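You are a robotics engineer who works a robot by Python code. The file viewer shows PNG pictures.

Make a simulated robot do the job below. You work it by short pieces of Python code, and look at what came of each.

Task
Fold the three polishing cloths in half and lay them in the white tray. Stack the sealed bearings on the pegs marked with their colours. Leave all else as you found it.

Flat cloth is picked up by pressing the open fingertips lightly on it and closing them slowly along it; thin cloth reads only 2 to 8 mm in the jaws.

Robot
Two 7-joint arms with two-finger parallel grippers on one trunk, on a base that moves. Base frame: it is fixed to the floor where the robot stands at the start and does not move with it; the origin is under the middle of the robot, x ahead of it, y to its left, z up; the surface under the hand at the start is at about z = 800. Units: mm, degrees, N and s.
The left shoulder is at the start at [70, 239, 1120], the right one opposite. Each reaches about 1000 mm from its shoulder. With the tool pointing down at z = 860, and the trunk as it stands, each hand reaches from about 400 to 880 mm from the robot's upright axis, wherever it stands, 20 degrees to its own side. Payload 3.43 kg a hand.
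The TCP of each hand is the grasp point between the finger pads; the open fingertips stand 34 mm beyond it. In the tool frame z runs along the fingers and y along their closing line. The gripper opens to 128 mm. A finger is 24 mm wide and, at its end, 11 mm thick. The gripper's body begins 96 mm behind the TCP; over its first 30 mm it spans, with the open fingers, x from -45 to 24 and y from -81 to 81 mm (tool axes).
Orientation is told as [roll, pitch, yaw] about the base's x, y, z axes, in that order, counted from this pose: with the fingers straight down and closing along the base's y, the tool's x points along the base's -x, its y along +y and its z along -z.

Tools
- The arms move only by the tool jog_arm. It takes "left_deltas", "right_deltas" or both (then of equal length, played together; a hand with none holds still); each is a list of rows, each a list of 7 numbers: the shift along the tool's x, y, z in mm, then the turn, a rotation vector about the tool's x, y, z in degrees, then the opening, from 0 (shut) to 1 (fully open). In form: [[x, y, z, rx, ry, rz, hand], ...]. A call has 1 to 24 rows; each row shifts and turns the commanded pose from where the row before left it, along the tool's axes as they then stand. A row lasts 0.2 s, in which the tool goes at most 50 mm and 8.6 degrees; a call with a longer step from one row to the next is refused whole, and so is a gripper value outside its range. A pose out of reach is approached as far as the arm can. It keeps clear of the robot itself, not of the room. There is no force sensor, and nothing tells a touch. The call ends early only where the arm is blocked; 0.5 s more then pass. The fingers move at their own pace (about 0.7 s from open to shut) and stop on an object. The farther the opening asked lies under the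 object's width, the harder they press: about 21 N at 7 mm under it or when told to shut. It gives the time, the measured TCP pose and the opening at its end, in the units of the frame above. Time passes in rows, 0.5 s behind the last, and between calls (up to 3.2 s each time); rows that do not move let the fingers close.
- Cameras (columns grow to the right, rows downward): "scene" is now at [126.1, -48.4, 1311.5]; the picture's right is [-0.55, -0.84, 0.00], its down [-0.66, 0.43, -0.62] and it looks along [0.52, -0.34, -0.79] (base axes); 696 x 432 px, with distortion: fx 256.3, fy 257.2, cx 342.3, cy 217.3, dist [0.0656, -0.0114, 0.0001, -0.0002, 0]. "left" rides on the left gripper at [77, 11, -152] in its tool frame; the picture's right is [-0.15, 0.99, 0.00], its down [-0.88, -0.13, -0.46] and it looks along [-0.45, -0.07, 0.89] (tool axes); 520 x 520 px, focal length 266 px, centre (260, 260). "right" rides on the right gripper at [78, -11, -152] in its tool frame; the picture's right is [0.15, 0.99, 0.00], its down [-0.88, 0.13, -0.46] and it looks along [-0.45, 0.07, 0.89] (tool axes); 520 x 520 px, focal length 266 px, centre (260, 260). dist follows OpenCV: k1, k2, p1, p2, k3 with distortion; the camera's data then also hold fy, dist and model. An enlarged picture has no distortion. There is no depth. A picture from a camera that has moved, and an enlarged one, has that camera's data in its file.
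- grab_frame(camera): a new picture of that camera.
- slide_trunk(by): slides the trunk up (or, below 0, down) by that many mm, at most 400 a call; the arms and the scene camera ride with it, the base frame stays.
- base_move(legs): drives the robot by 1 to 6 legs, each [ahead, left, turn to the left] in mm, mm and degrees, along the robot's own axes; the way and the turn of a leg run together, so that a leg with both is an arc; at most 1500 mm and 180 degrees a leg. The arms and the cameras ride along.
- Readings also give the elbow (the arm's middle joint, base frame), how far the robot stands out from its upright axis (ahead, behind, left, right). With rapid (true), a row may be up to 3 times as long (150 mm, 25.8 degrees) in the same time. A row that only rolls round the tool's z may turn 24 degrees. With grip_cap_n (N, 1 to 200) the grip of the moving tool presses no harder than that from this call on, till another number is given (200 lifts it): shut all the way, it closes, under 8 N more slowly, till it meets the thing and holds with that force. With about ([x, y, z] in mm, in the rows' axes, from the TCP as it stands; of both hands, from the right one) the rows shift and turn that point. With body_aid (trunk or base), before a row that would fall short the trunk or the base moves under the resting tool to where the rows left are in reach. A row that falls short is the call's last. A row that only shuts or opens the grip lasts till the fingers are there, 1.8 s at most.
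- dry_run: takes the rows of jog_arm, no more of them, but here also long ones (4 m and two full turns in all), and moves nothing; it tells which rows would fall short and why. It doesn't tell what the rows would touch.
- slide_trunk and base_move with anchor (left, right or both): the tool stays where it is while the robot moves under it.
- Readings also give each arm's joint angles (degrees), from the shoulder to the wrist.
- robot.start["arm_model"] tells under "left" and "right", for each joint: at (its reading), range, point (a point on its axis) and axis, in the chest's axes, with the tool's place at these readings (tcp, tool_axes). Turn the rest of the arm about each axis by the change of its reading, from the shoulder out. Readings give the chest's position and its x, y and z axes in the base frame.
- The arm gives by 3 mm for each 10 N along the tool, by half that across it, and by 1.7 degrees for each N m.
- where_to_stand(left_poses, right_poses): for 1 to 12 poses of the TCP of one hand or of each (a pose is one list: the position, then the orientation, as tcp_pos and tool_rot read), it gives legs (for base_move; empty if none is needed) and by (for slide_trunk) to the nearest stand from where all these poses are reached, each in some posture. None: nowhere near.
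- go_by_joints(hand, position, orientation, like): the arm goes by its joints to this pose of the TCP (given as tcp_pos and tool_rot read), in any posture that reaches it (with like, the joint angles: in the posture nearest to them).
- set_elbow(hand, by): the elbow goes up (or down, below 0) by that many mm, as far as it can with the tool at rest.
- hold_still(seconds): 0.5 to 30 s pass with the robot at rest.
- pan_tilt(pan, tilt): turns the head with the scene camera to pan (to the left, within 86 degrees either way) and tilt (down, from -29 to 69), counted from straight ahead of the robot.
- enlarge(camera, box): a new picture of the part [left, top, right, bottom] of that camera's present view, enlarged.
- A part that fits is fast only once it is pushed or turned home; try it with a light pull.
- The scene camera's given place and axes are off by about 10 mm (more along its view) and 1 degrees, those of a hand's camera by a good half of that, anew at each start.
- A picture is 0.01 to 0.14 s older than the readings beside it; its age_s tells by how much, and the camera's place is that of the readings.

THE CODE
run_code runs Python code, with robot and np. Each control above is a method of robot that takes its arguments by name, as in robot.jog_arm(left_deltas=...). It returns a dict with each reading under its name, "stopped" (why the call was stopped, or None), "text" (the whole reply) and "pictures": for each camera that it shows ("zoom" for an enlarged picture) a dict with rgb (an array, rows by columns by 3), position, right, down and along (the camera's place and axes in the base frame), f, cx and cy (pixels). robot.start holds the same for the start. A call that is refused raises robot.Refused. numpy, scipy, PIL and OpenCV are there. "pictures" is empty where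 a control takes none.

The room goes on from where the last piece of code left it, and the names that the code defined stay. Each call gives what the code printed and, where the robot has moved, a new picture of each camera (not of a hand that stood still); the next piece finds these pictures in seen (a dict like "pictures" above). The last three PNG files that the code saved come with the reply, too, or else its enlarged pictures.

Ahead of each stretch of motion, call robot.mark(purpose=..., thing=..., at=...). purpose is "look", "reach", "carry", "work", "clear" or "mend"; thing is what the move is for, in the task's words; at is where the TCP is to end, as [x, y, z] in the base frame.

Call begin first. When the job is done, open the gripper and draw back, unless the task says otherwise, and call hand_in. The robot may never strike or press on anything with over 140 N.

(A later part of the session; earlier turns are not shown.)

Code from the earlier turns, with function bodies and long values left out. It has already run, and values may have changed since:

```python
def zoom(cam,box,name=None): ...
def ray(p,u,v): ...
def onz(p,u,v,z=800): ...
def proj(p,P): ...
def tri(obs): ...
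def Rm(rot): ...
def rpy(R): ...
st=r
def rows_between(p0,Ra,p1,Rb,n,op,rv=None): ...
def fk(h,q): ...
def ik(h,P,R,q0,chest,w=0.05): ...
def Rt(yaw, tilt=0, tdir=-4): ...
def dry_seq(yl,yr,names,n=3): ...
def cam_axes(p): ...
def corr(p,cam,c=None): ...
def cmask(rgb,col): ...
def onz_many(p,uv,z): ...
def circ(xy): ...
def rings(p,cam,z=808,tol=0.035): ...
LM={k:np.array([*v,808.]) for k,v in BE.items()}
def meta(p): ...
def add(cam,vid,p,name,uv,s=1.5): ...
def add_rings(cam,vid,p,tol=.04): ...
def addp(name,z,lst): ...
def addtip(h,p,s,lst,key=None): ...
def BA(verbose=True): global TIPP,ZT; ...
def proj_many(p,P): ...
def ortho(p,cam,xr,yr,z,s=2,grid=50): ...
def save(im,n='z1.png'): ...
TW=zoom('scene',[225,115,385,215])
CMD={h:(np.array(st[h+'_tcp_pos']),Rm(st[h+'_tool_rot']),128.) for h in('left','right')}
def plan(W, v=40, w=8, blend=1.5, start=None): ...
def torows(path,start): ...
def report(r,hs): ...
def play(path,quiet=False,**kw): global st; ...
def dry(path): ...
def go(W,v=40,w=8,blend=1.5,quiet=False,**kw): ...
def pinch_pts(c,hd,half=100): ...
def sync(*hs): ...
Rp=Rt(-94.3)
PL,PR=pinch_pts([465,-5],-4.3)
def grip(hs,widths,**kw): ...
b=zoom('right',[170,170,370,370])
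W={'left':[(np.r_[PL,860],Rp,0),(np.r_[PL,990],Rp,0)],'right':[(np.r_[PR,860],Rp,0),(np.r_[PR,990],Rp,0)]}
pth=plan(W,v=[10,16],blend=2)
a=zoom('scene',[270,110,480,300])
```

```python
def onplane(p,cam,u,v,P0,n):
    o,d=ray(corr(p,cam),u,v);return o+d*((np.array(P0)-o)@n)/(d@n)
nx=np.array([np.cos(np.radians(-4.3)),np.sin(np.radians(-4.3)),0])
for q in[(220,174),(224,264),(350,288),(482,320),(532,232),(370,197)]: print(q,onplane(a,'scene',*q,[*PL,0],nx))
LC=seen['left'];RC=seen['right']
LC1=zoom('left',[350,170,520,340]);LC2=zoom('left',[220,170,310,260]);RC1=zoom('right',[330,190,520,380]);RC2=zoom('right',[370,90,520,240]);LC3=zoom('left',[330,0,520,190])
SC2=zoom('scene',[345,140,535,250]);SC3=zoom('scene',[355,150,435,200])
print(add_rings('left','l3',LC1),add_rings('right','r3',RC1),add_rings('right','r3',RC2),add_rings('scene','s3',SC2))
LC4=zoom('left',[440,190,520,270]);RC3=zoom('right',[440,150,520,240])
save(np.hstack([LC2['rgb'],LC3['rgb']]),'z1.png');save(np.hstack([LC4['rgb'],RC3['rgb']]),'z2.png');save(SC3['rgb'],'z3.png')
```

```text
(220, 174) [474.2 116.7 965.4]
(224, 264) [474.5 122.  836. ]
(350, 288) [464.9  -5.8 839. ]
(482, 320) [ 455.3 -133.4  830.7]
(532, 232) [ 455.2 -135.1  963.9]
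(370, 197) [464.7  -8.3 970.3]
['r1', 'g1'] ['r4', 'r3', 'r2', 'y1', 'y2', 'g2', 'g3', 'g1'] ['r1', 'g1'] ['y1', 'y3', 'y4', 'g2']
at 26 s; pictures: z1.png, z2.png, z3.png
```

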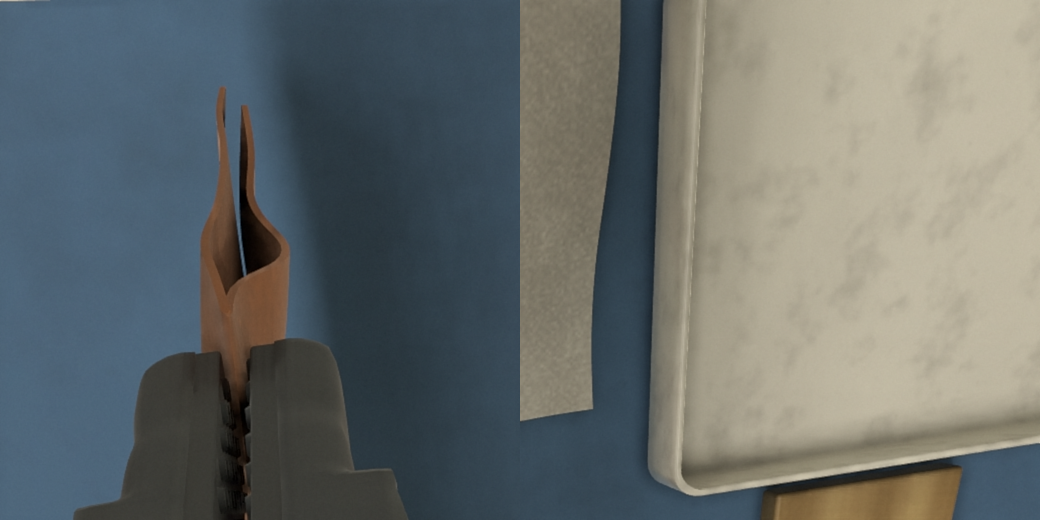

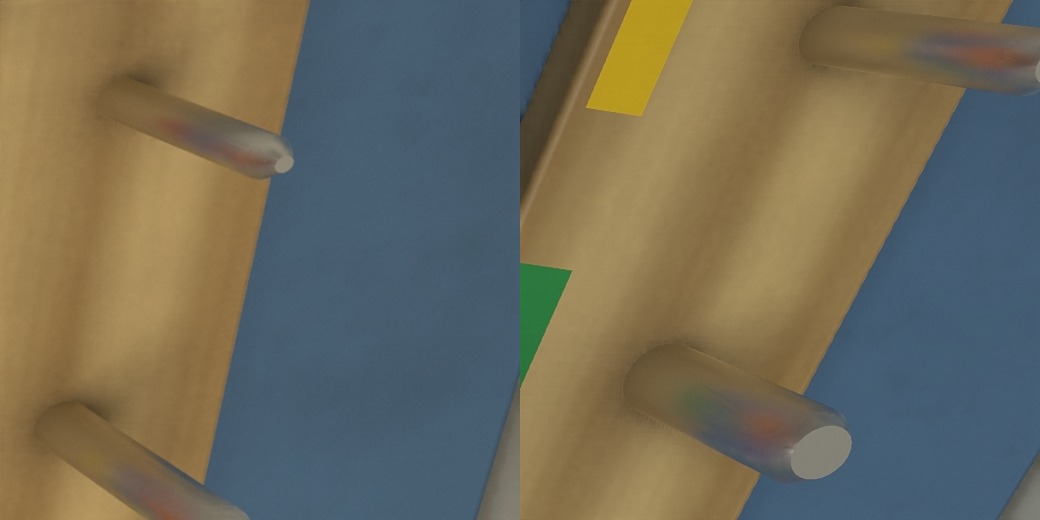

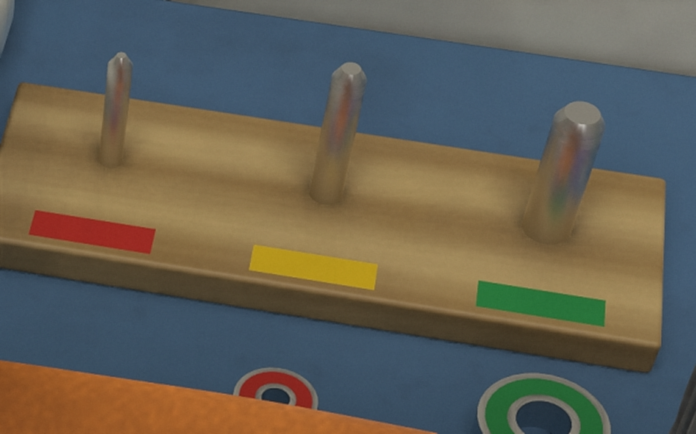

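```python
addp('peg_r',0,[('left','l3',LC4,(284,163),1.5),('scene','s3',SC3,(121.5,56),1.5)])
addp('peg_g',0,[('right','r3',RC3,(301,452),1.5),('scene','s3',SC3,(582,112),1.5)])
addp('peg_y',0,[('scene','s3',SC3,(350,68.5),1.5)])
ZFIX=800.;BA()
print({k:LM[k] for k in LM if k.startswith('peg')})
for z in(828,832,836,840):
    print(z,'scene near',[onz(corr(TW,'scene'),*q,z)[:2] for q in[(100,233),(490,296)]],'left near',[onz(corr(LC3,'left'),*q,z)[:2] for q in[(181,0),(161,460)]],
      'right side',[onz(corr(LC3,'left'),*q,z)[:2] for q in[(200,491),(515,440)]],[onz(corr(TW,'scene'),*q,z)[:2] for q in[(520,275),(568,130)]])
    print('    far',[onz(corr(TW,'scene'),*q,z)[:2] for q in[(200,64),(550,113)]],'left side',[onz(corr(TW,'scene'),*q,z)[:2] for q in[(70,214),(170,72)]])
```

```text
cost 40.6 n 397 ZT 799.9 +- 0.5 {'r': np.float64(7.8), 'y': np.float64(9.6), 'g': np.float64(11.7)} [11.7  0.9 33.9]
scene [0.23, -4.46, -10.14, 0.17, 0.41, 0.24] [1.29, 1.53, 1.26, 0.13, 0.11, 0.1]
left [-1.67, -2.02, -10.68, 0.27, -0.3, -0.43] [0.42, 0.53, 0.73, 0.11, 0.09, 0.1]
right [1.83, 0.53, -4.11, 0.43, -0.19, -0.51] [0.52, 0.57, 0.74, 0.12, 0.11, 0.1]
outliers []
{'peg_g': array([ 707.3, -107.9,  862.1]), 'peg_y': array([711.8, -36. , 865.8]), 'peg_r': array([716.5,  36.1, 857.2])}
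828 scene near [array([641.1, 367. ]), array([626.9, 106.8])] left near [array([630.5, 252.4]), array([623.7, 104.6])] right side [array([640.,  88.]), array([767.2,  81.3])] [array([648.5,  91.5]), array([800. ,  81.7])]
    far [array([833. , 365.9]), array([817.4,  97.2])] left side [array([655.5, 393.7]), array([819.3, 384.6])]
832 scene near [array([637. , 364.1]), array([623., 106.])] left near [array([628.7, 251.5]), array([622. , 105.5])] right side [array([638.1,  89.1]), array([763.7,  82.5])] [array([644.3,  90.8]), array([794.6,  81.2])]
    far [array([827.3, 363. ]), array([811.9,  96.5])] left side [array([651.2, 390.6]), array([813.8, 381.6])]
836 scene near [array([632.9, 361.2]), array([619. , 105.2])] left near [array([627. , 250.6]), array([620.3, 106.4])] right side [array([636.2,  90.3]), array([760.3,  83.7])] [array([640.2,  90.2]), array([789.2,  80.6])]
    far [array([821.7, 360.2]), array([806.4,  95.8])] left side [array([647. , 387.5]), array([808.3, 378.5])]
840 scene near [array([628.8, 358.3]), array([615. , 104.5])] left near [array([625.2, 249.6]), array([618.7, 107.4])] right side [array([634.4,  91.4]), array([756.8,  84.9])] [array([636. ,  89.5]), array([783.8,  80. ])]
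    far [array([816. , 357.3]), array([800.9,  95.1])] left side [array([642.8, 384.4]), array([802.7, 375.5])]
at 26 s; pictures: none, as the robot has not moved
```

```python
TC=np.array([721.5,235.]);TH=-3.2;tu=np.array([np.cos(np.radians(TH)),np.sin(np.radians(TH))])
def pair(c,ztip,hd,tilt,op,half=100):
    R=Rt(-90+hd,tilt,hd);a,b=pinch_pts(c,hd,half)
    return (np.r_[a,ztip]-34*R[:,2],R,op),(np.r_[b,ztip]-34*R[:,2],R,op)
def both(lst): return {'left':[l[0] for l in lst],'right':[l[1] for l in lst]}
def tray(s,ztip,tilt,op,t=0): return pair(TC+s*tu+t*np.array([-tu[1],tu[0]]),ztip,TH,tilt,op)
ways=[pair([545,175],985,-3.7,10,0),tray(-65,985,18,0,3),tray(66,935,25,0,3)]
pth=plan(both(ways),v=[26,26,18],blend=3)
print(len(pth['left']),dry(pth))
chk=plan(both(ways+[tray(35,912,25,0,3),tray(-47,818,25,0,3)]),v=60,blend=0);print(dry(chk))
```

```text
24 every row is in reach
every row is in reach
at 26 s; pictures: scene
```

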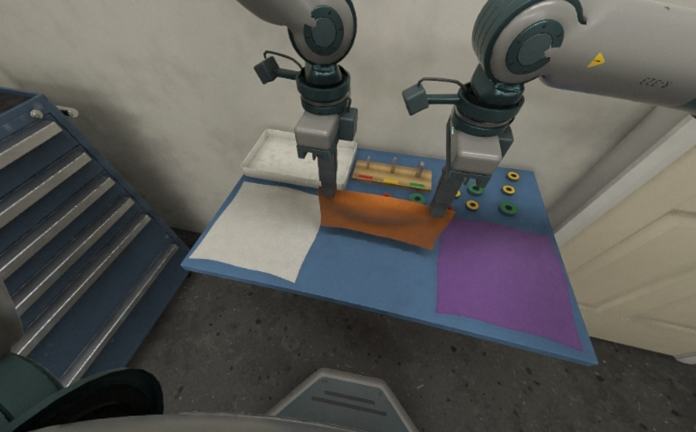

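```python
ways=[pair([545,175],985,-3.7,10,0),tray(-65,985,18,0),tray(66,935,25,0)]
pth=plan(both(ways),v=[26,26,18],blend=3)
robot.mark(purpose='carry',thing='orange polishing cloth',at=[*map(float,tray(-47,818,25,0)[0][0])])
play(pth)
a=zoom('scene',[225,90,385,215]);b=zoom('left',[160,120,400,360]);save(a['rgb'],'z1.png');save(b['rgb'],'z2.png')
```

```text
24 rows, t 31.9
left [778.1 332.8 964.9] err [-0.5  0.8 -0.9] [-0.  -0.  -0.1] w 2.5 q [115.0, 41.4, -122.8, 84.4, -85.4, 56.4, 128.3] elb [385.0, 502.0, 1247.0]
right [766.7 132.3 966.6] err [-0.8  0.   0.8] [-0.1 -0.3  0. ] w 2.4 q [96.8, -7.1, -91.2, 57.8, -107.1, 82.5, -20.7] elb [488.0, -154.0, 1169.0]
at 32 s; pictures: scene, right, left, z1.png, z2.png
```

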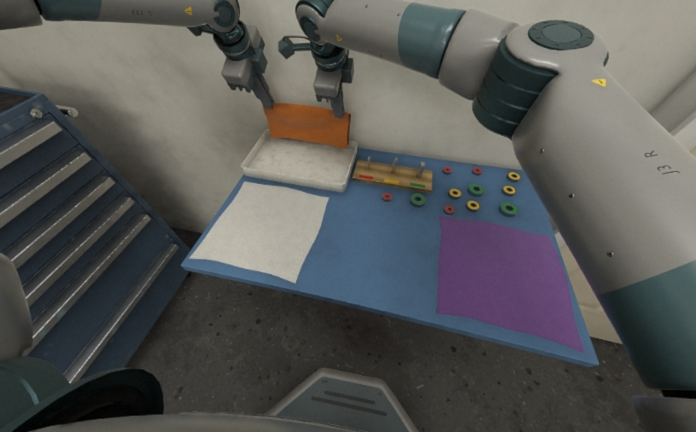

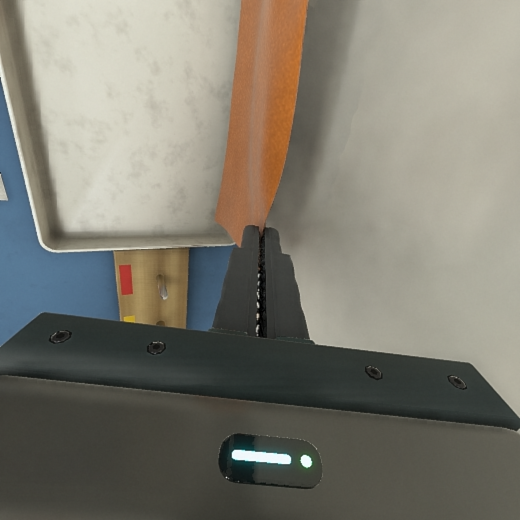

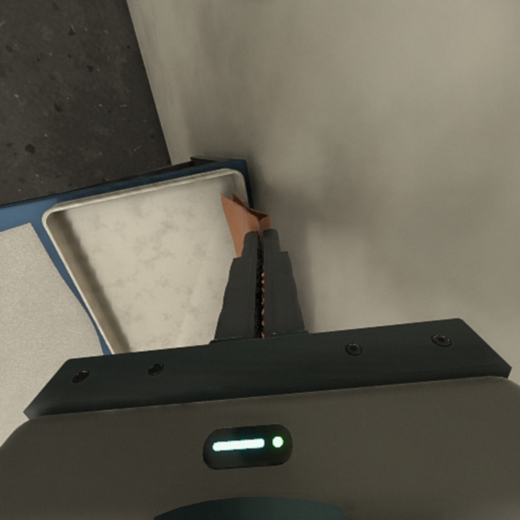

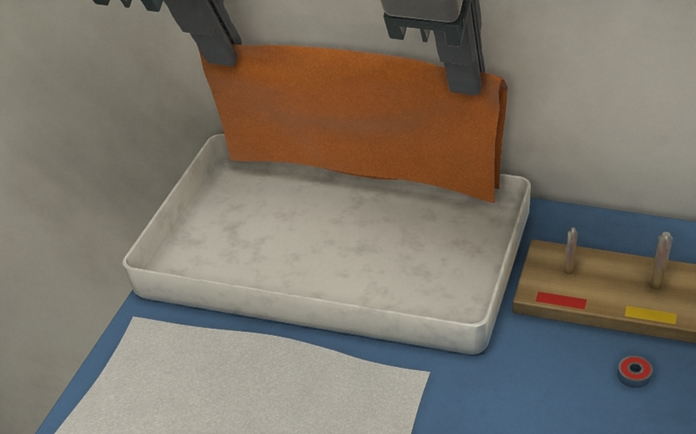

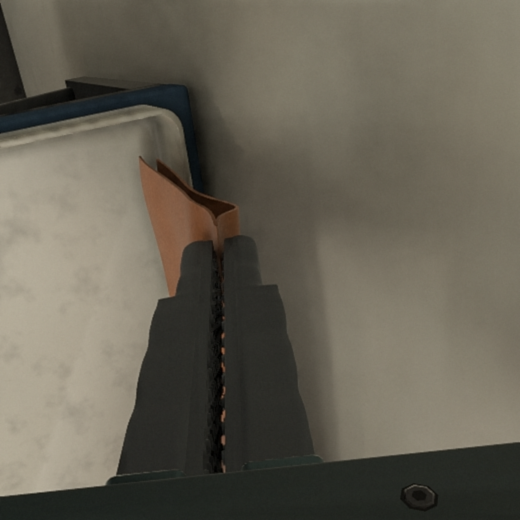

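```python
def T2(*obs): return tri([(corr(p,c),u,v) for c,p,u,v in obs])
def ts(P): d=np.array(P[:2])-TC;return np.array([d@tu,d@[-tu[1],tu[0]],P[2]])
for r_ in(T2(('scene',a,231,159),('left',b,140,157)),T2(('scene',a,495,202),('right',seen['right'],216,219))): print(r_,ts(r_[0]))
RD=zoom('right',[130,250,210,330]);save(RD['rgb'])
```

```text
(array([802.6, 356.3, 823.6]), [0.3, 0.3]) [ 74.2 125.6 823.6]
(array([780.1, 108.4, 825.5]), [0.1, 0.1]) [  65.6 -123.2  825.5]
at 33 s; pictures: z1.png
```

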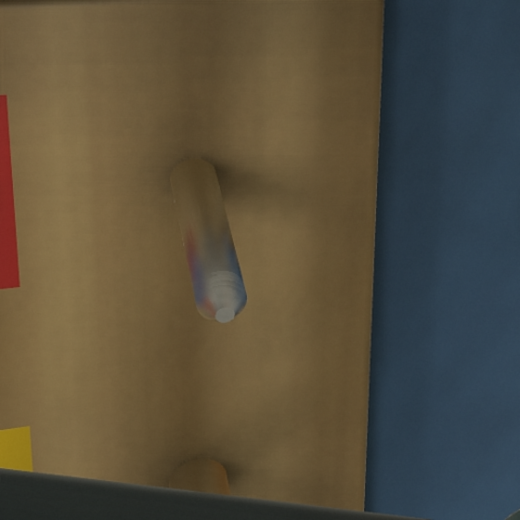

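```python
addp('peg_r',0,[('right','r4',RD,(225,315),1.5)])
ways=[tray(62,917,25,0),tray(34,897,25,0),tray(-47,818,25,0)]
pth=plan(both(ways),v=[10,11,12],blend=2)
play(pth)
a=zoom('scene',[225,110,385,215]);save(a['rgb'],'z1.png')
```

```text
17 rows, t 36.9
left [665.6 339.4 848.9] err [-0.2  1.1  0.1] [-0.  -0.  -0.1] w 2.5 q [106.3, 54.0, -121.5, 108.6, -109.4, 54.7, 148.9] elb [338.0, 570.0, 1180.0]
right [654.6 138.4 849.6] err [-0.  -0.2  0.8] [-0.1 -0.3  0. ] w 2.4 q [89.3, -2.5, -97.5, 84.1, -115.7, 83.1, 3.1] elb [497.0, -189.0, 1110.0]
at 37 s; pictures: scene, right, left, z1.png
```

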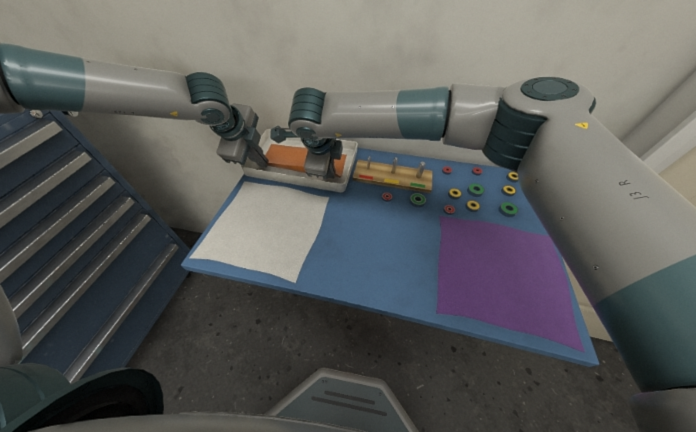

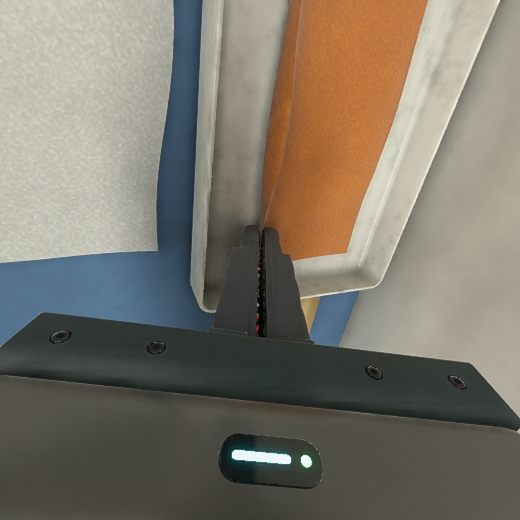

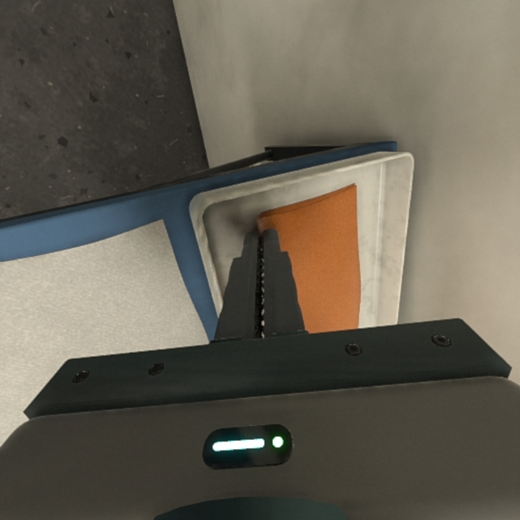

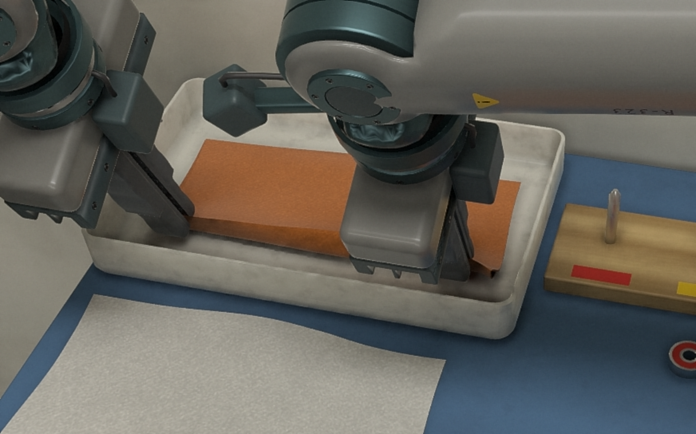

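```python
robot.mark(purpose='clear',thing='orange polishing cloth',at=[*map(float,tray(-80,880,20,30)[0][0])])
p1=plan(both([tray(-47,818,25,17)]),blend=0)
start={h:p1[h][-1] for h in p1}
p2=plan(both([tray(-59,845,25,17),tray(-80,880,20,30)]),v=[12,25],blend=1.5,start=start)
play({h:[p1[h][-1]]+p2[h] for h in p1})
a=zoom('left',[180,120,440,380]);b=zoom('right',[200,0,520,320]);save(np.hstack([a['rgb'],b['rgb']]),'z1.png')
c=zoom('scene',[225,110,385,215]);save(c['rgb'],'z2.png')
```

```text
7 rows, t 39.0
left [635.3 341.  911.7] err [-0.3  1.  -0.2] [-0.1  0.  -0.2] w 29.5 q [114.0, 55.8, -120.2, 111.3, -97.7, 63.1, 143.4] elb [318.0, 578.0, 1213.0]
right [624.1 139.5 913. ] err [-0.3 -0.8  1.1] [-0.  -0.2 -0. ] w 29.5 q [93.7, -1.7, -92.1, 86.9, -106.6, 88.6, 2.3] elb [496.0, -194.0, 1147.0]
at 39 s; pictures: scene, right, left, z1.png, z2.png
```

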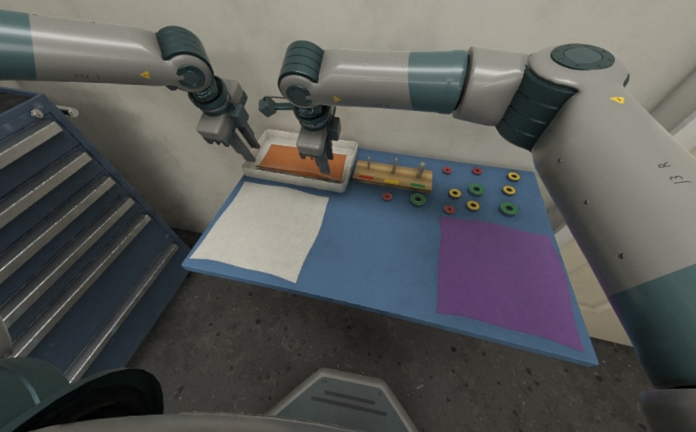

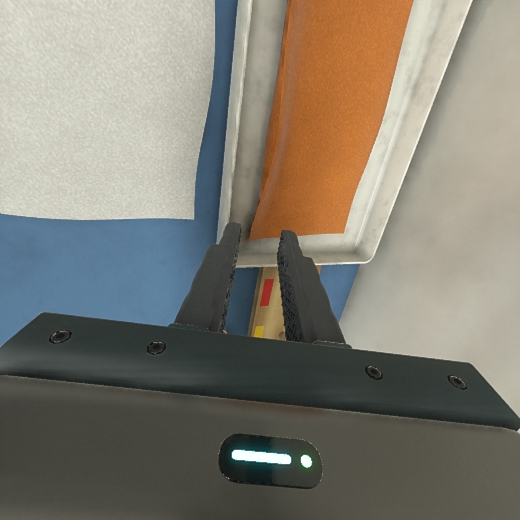

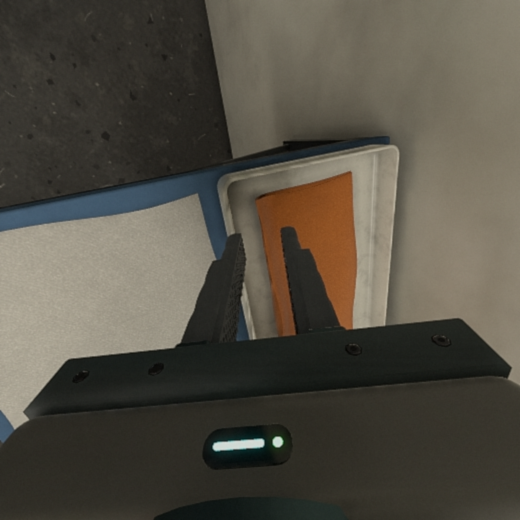

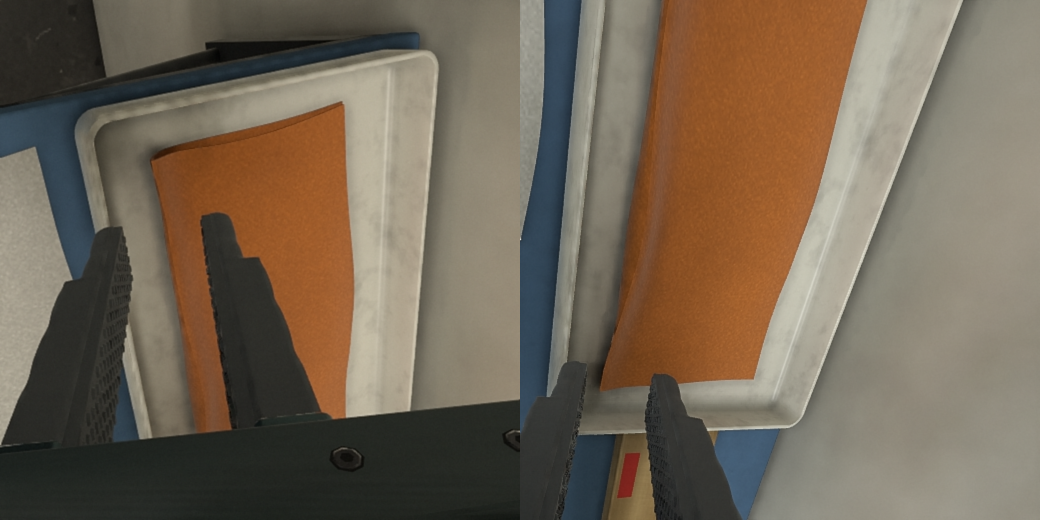

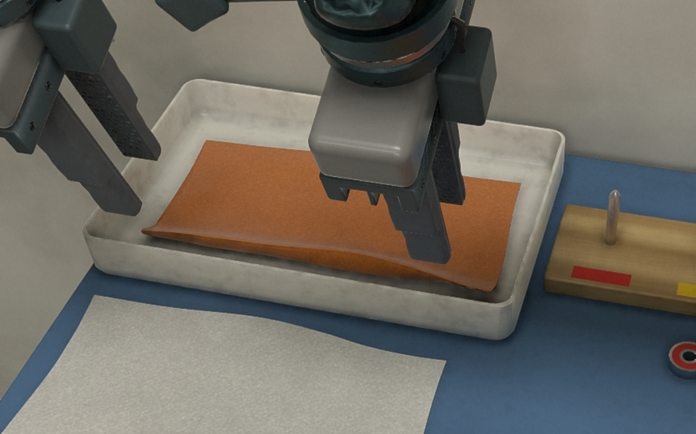

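```python
d=zoom('scene',[250,150,300,181]);e=zoom('scene',[305,160,355,191]);f_=zoom('left',[240,160,320,240]);g=zoom('right',[225,170,305,250])
save(np.vstack([d['rgb'],e['rgb']]),'z1.png');save(np.hstack([f_['rgb'],g['rgb']]),'z2.png')
for r_ in(T2(('scene',c,205,141),('left',a,343,103)),T2(('scene',c,520,183),('right',b,234,379)),T2(('scene',c,143,231),('left',a,152,159)),T2(('scene',c,492,292),('right',b,81,390))): print(r_,ts(r_[0]))
```

```text
(array([785.1, 357.6, 806.9]), [0.5, 0.5]) [ 56.7 125.9 806.9]
(array([774.9, 109. , 808.9]), [0.6, 0.6]) [  60.4 -122.8  808.9]
(array([667.8, 360.2, 815.8]), [0.1, 0.1]) [-60.6 122.  815.8]
(array([652.3, 108.6, 813.8]), [0.4, 0.4]) [ -62.  -130.1  813.8]
at 39 s; pictures: z1.png, z2.png
```

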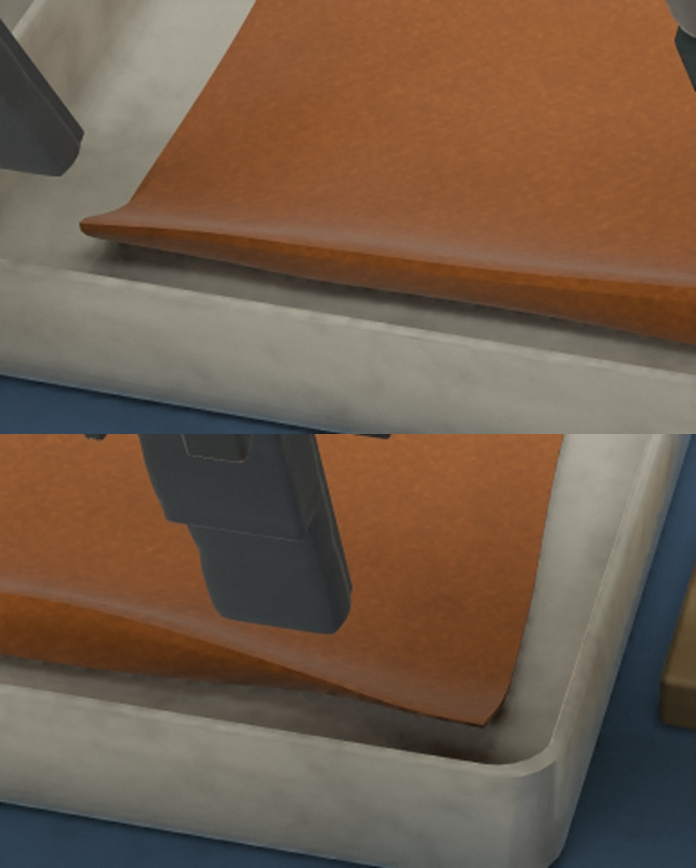

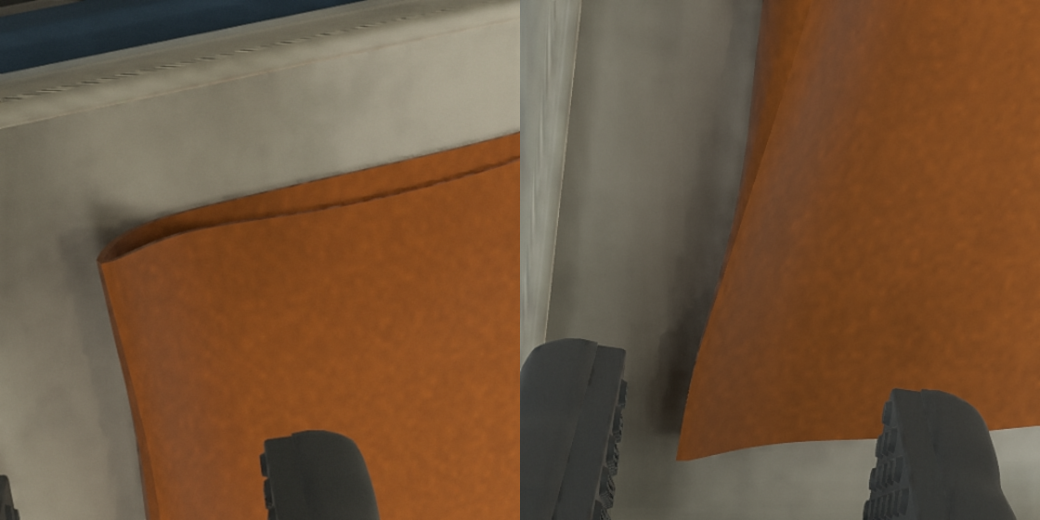

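```python
print(st['clock'],{h:(CMD[h][0],rpy(CMD[h][1]),CMD[h][2]) for h in CMD})
now=robot.grab_frame(camera='scene');print(now.get('clock'),now.get('left_tcp_pos'),now.get('right_tcp_pos'))
c2=zoom('scene',[225,110,385,215]);WW=zoom('scene',[170,165,350,295])
# height of the roll: ridge line seen by the scene camera and by the right hand camera
for z in(812,816,820,824,828):
    print(z,'scene',ts(onz(corr(c2,'scene'),380,256,z)),'right',ts(onz(corr(b,'right'),121,200,z)),ts(onz(corr(b,'right'),134,120,z)))
save(ortho(WW,'scene',(320,650),(100,430),801,2),'z1.png');save(c2['rgb'],'z2.png')
```

```text
39.0 {'left': (array([635.6, 340. , 911.9]), array([ 20. ,   0. , -93.2]), 30), 'right': (array([624.4, 140.3, 911.9]), array([ 20. ,   0. , -93.2]), 30)}
None None None
812 scene [-43.7 -45.8 812. ] right [-54.  -18.6 812. ] [-53.8  17.8 812. ]
816 scene [-47.8 -47.4 816. ] right [-55.6 -18.7 816. ] [-55.4  17.1 816. ]
820 scene [-52. -49. 820.] right [-57.3 -18.7 820. ] [-57.1  16.5 820. ]
824 scene [-56.1 -50.6 824. ] right [-58.9 -18.8 824. ] [-58.7  15.8 824. ]
828 scene [-60.3 -52.2 828. ] right [-60.6 -18.9 828. ] [-60.4  15.1 828. ]
at 39 s; pictures: z1.png, z2.png
```

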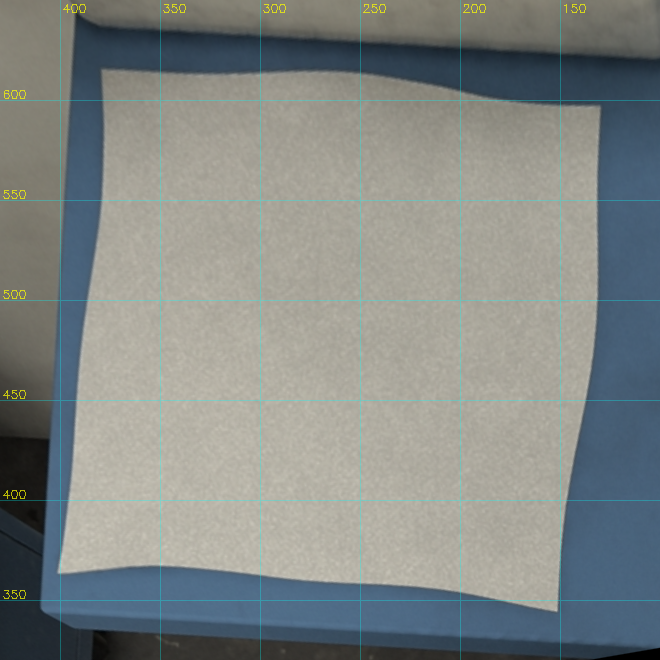

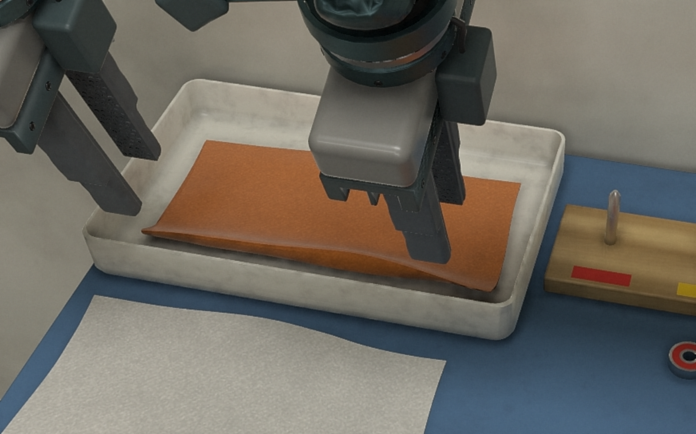

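```python
WC=[480.7,265.7]
ways=[pair(WC,835,-4.3,0,52),pair(WC,806,-4.3,0,52),pair(WC,798.6,-4.3,0,52)]
pth=plan(both(ways),v=[32,16,4],blend=1.5)
t=dry(pth);print(t)
if t.startswith('every'):
    robot.mark(purpose='reach',thing='white polishing cloth',at=[*map(float,ways[-1][0][0])])
    play(pth)
```

```text
every row is in reach
11 rows, t 41.4
left [487.7 366.2 836. ] err [-0.5  0.8  3.4] [-0.1 -0.1 -0.2] w 51.9 q [108.9, 64.1, -122.0, 122.1, -91.2, 73.0, 141.5] elb [276.0, 613.0, 1173.0]
right [473.  165.4 835.9] err [-0.2 -0.6  3.3] [-0.2 -0.2  0.2] w 51.4 q [84.3, -4.5, -91.0, 95.0, -96.1, 90.1, 13.7] elb [492.0, -173.0, 1077.0]
at 41 s; pictures: scene, right, left
```

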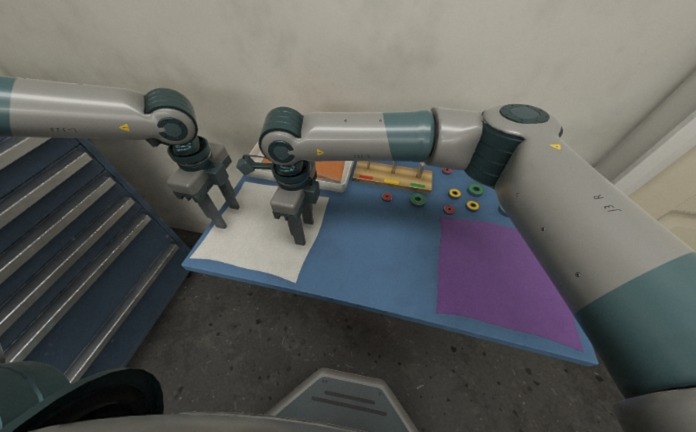

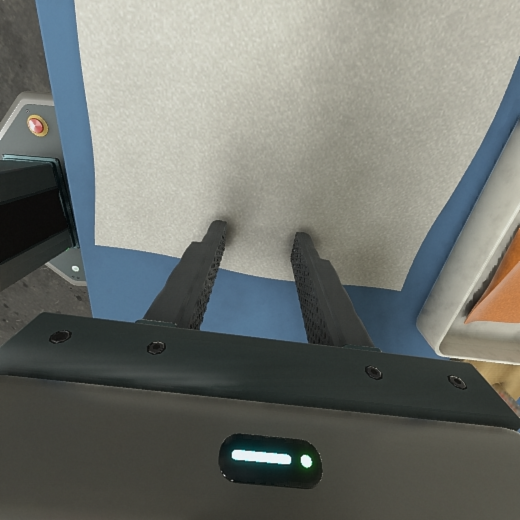

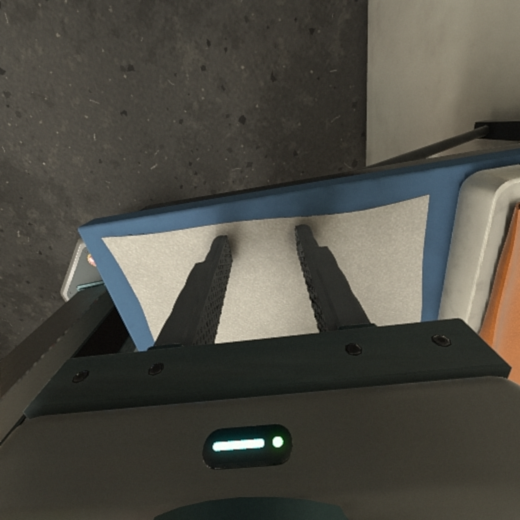

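```python
robot.mark(purpose='work',thing='white polishing cloth',at=[*map(float,pair(WC,960,-4.3,0,0)[0][0])])
grip(['left','right'],list(np.linspace(52,0,12)[1:])+[0])
if 1.5<st['left_width']<9 and 1.5<st['right_width']<9:
    ways=[pair(WC,826,-4.3,0,0),pair(WC,945,-4.3,0,0),pair([545,255],980,-3.8,8,0),tray(-65,980,18,0),tray(64,938,28,0)]
    pth=plan(both(ways),v=[10,17,22,22,18],blend=2.5)
    n1=13
    play({h:pth[h][:n1] for h in pth},quiet=True) if False else None
    print(len(pth['left']),dry(pth))
```

```text
12 rows, t 49.6
left [488.3 366.1 835.9] err [0.1 0.7 3.3] [ 0.1 -0.3 -0. ] w 5.0 q [108.8, 64.1, -121.9, 122.2, -91.5, 73.0, 141.8] elb [276.0, 613.0, 1172.0]
right [472.3 165.9 835.7] err [-0.9 -0.1  3.1] [-0.2 -0.1  0.3] w 3.0 q [84.2, -4.6, -91.0, 94.8, -96.0, 90.1, 13.5] elb [492.0, -172.0, 1077.0]
28 every row is in reach
at 50 s; pictures: scene, right, left
```

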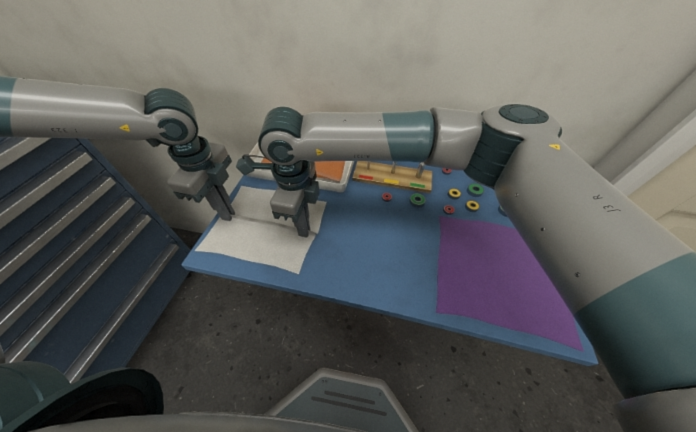

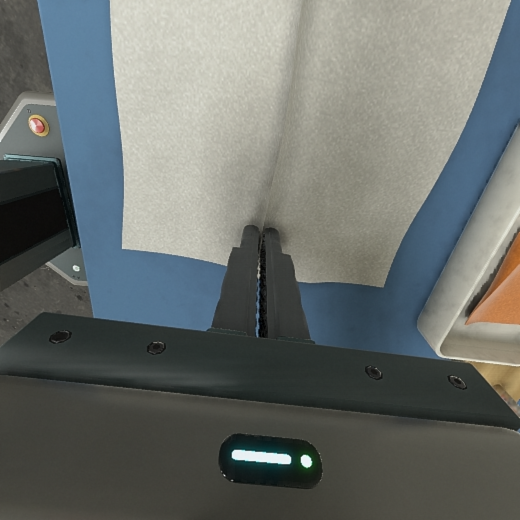

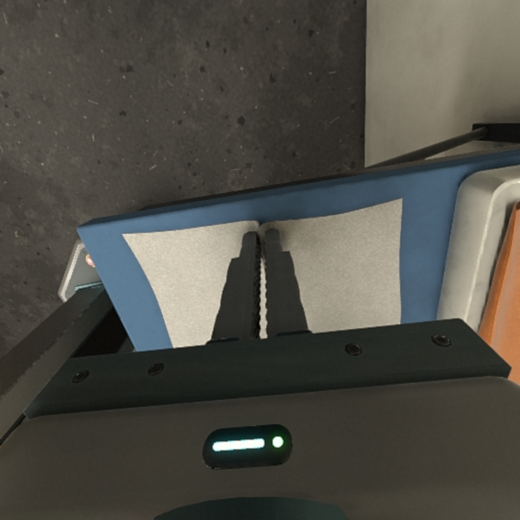

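```python
go(both([pair(WC,826,-4.3,0,0),pair(WC,962,-4.3,0,0)]),v=[10,17],blend=2)
hv=zoom('scene',[170,70,380,260]);save(hv['rgb'],'z3.png')
if st['left_width']>1.5 and st['right_width']>1.5:
    robot.mark(purpose='carry',thing='white polishing cloth',at=[*map(float,tray(-52,824,30,0)[0][0])])
    go(both([pair([545,255],980,-3.8,8,0),tray(-65,980,18,0),tray(64,938,28,0)]),v=[22,24,18],blend=3)
    a=zoom('scene',[225,90,385,215]);b=zoom('left',[160,120,400,360]);save(a['rgb'],'z1.png');save(b['rgb'],'z2.png')
```

```text
13 rows, t 52.7
left [487.7 366.9 996.7] err [-0.5  1.5  0.7] [-0.  -0.1 -0. ] w 2.5 q [125.0, 64.2, -114.6, 120.0, -74.0, 89.1, 138.2] elb [253.0, 612.0, 1231.0]
right [472.4 165.7 997.2] err [-0.8 -0.3  1.2] [-0.2 -0.2  0.2] w 2.7 q [99.2, -4.8, -82.2, 93.0, -80.7, 96.5, 13.1] elb [488.0, -171.0, 1193.0]
18 rows, t 57.0
left [774.4 333.7 968.3] err [-0.6  1.5  0.3] [ 0.1 -0.   0.2] w 2.5 q [109.7, 45.3, -112.6, 88.0, -94.7, 60.4, 132.0] elb [378.0, 523.0, 1217.0]
right [763.1 132.7 970.2] err [-0.8  0.2  2.2] [-0.2 -0.3  0. ] w 2.7 q [98.3, -6.0, -94.0, 62.1, -107.7, 80.7, -16.7] elb [488.0, -162.0, 1179.0]
at 57 s; pictures: scene, right, left, z3.png, z1.png, z2.png
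```

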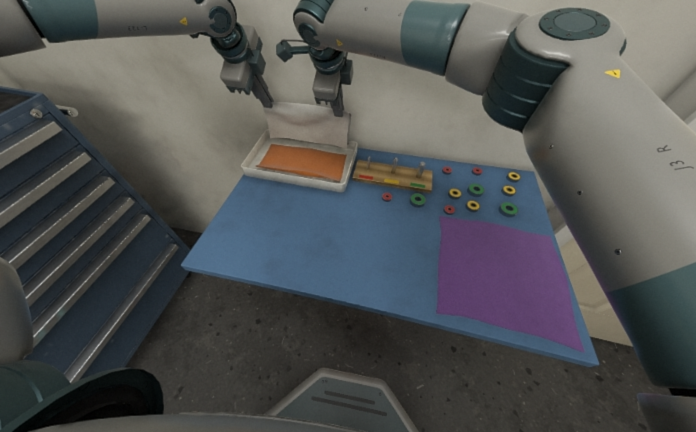

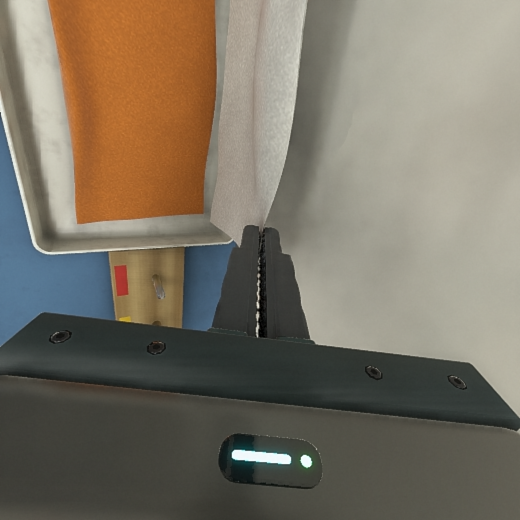

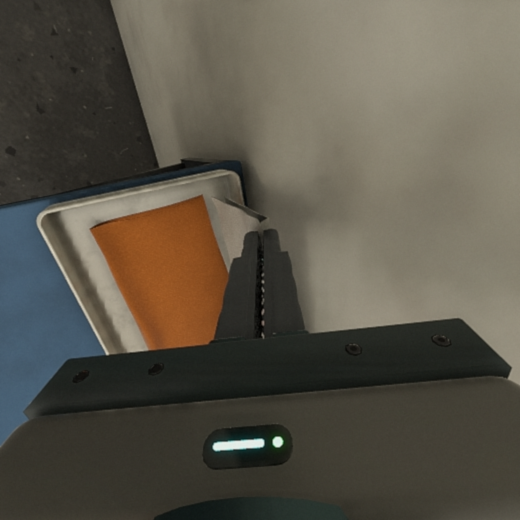

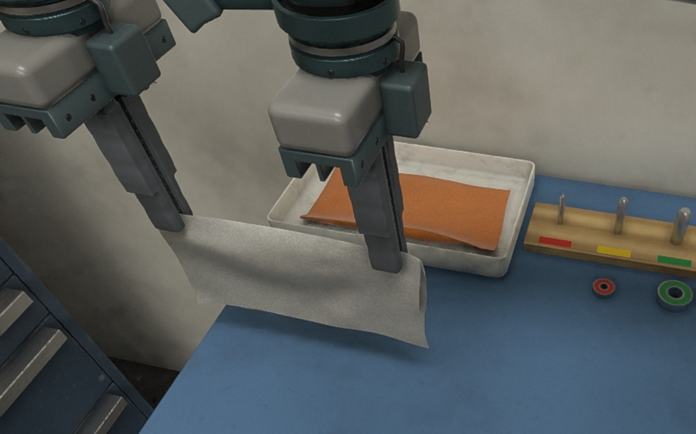

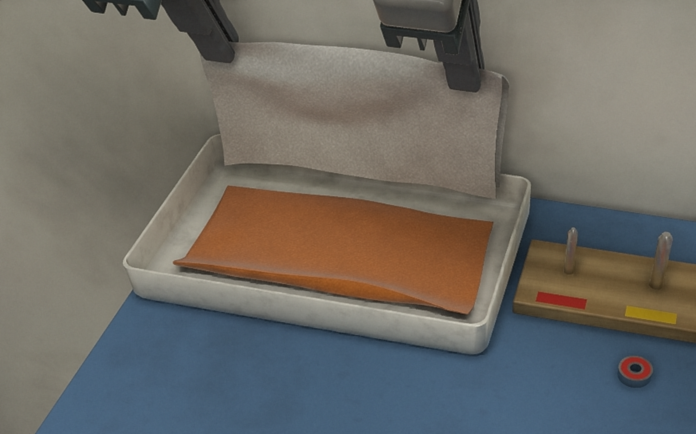

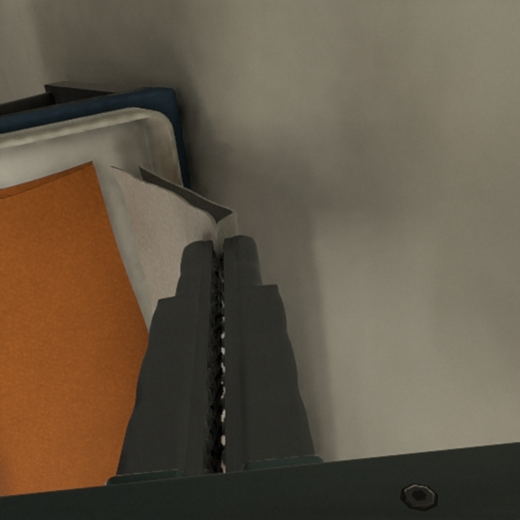

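```python
go(both([tray(56,921,28,0),tray(29,901,29,0),tray(-51,824,30,0)]),v=[10,11,12],blend=2)
a=zoom('left',[180,120,440,380]);b=zoom('right',[200,0,520,320]);save(np.hstack([a['rgb'],b['rgb']]),'z1.png')
c=zoom('scene',[225,110,385,215]);save(c['rgb'],'z2.png')
```

```text
17 rows, t 61.5
left [659.2 339.3 853.6] err [0.  0.7 0.2] [-0.1  0.1  0.2] w 2.5 q [103.8, 57.1, -118.4, 113.1, -117.9, 55.3, 154.0] elb [323.0, 583.0, 1167.0]
right [648.3 138.5 855.3] err [ 0.3 -0.5  1.9] [0.1 0.1 0. ] w 2.7 q [91.5, -2.5, -100.9, 88.3, -118.5, 82.2, 8.8] elb [497.0, -188.0, 1126.0]
at 61 s; pictures: scene, right, left, z1.png, z2.png
```

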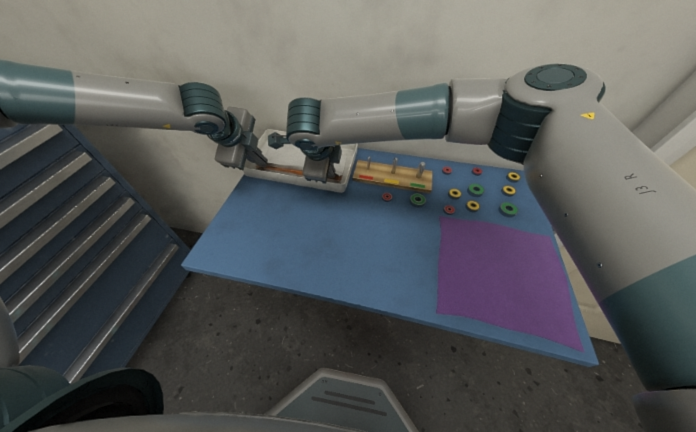

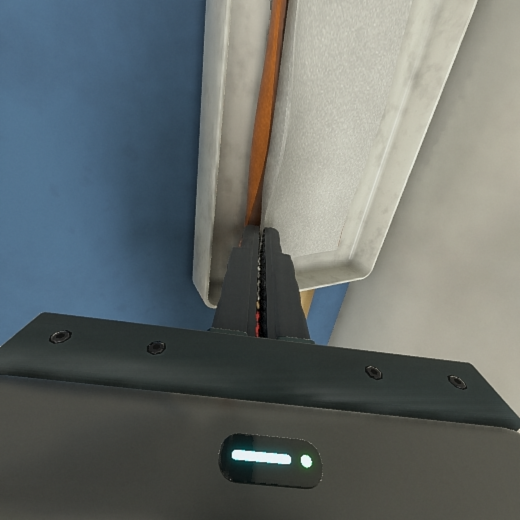

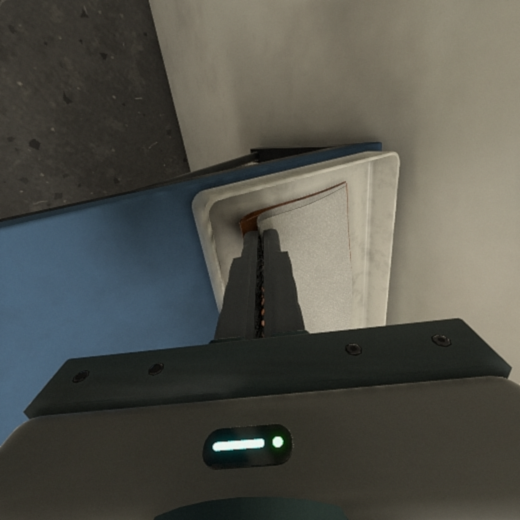

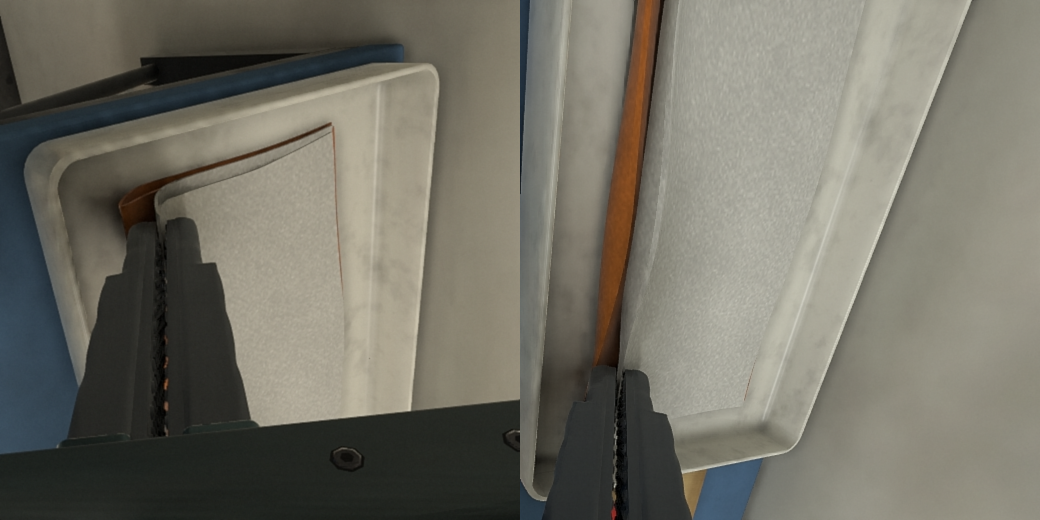

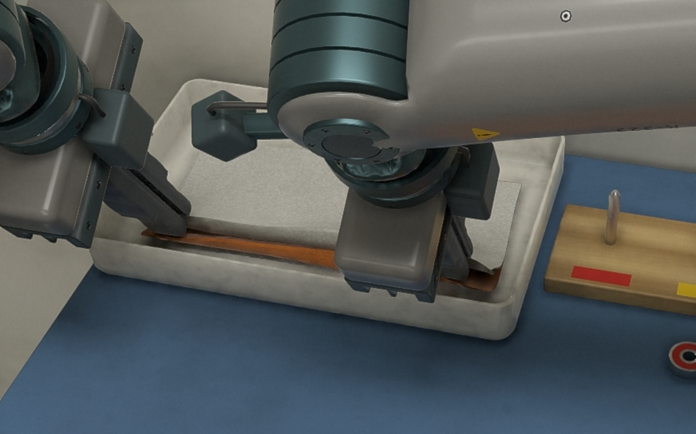

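```python
robot.mark(purpose='clear',thing='white polishing cloth',at=[*map(float,tray(-88,885,22,30)[0][0])])
p1=plan(both([tray(-51,825.5,30,16)]),blend=0)
start={h:p1[h][-1] for h in p1}
p2=plan(both([tray(-66,851,30,16),tray(-88,885,22,30)]),v=[12,25],blend=1.5,start=start)
play({h:[p1[h][-1]]+p2[h] for h in p1})
a=zoom('left',[180,120,440,380]);b=zoom('right',[200,0,520,320]);save(np.hstack([a['rgb'],b['rgb']]),'z1.png')
c=zoom('scene',[225,110,385,215]);save(c['rgb'],'z2.png')
PW=zoom('scene',[420,205,600,365]);save(ortho(PW,'scene',(290,620),(-440,-110),801,2),'z3.png')
```

```text
7 rows, t 63.4
left [626.4 341.8 916.9] err [-0.1  1.3  0.4] [-0.2  0.1  0.2] w 29.7 q [112.6, 58.2, -117.0, 114.4, -100.7, 64.8, 145.6] elb [307.0, 588.0, 1202.0]
right [615.2 140.4 917.6] err [-0.1 -0.4  1.1] [-0.  -0.4  0.1] w 29.7 q [95.8, -1.8, -94.2, 89.8, -106.7, 87.6, 5.7] elb [495.0, -194.0, 1161.0]
at 63 s; pictures: scene, right, left, z1.png, z2.png, z3.png
```

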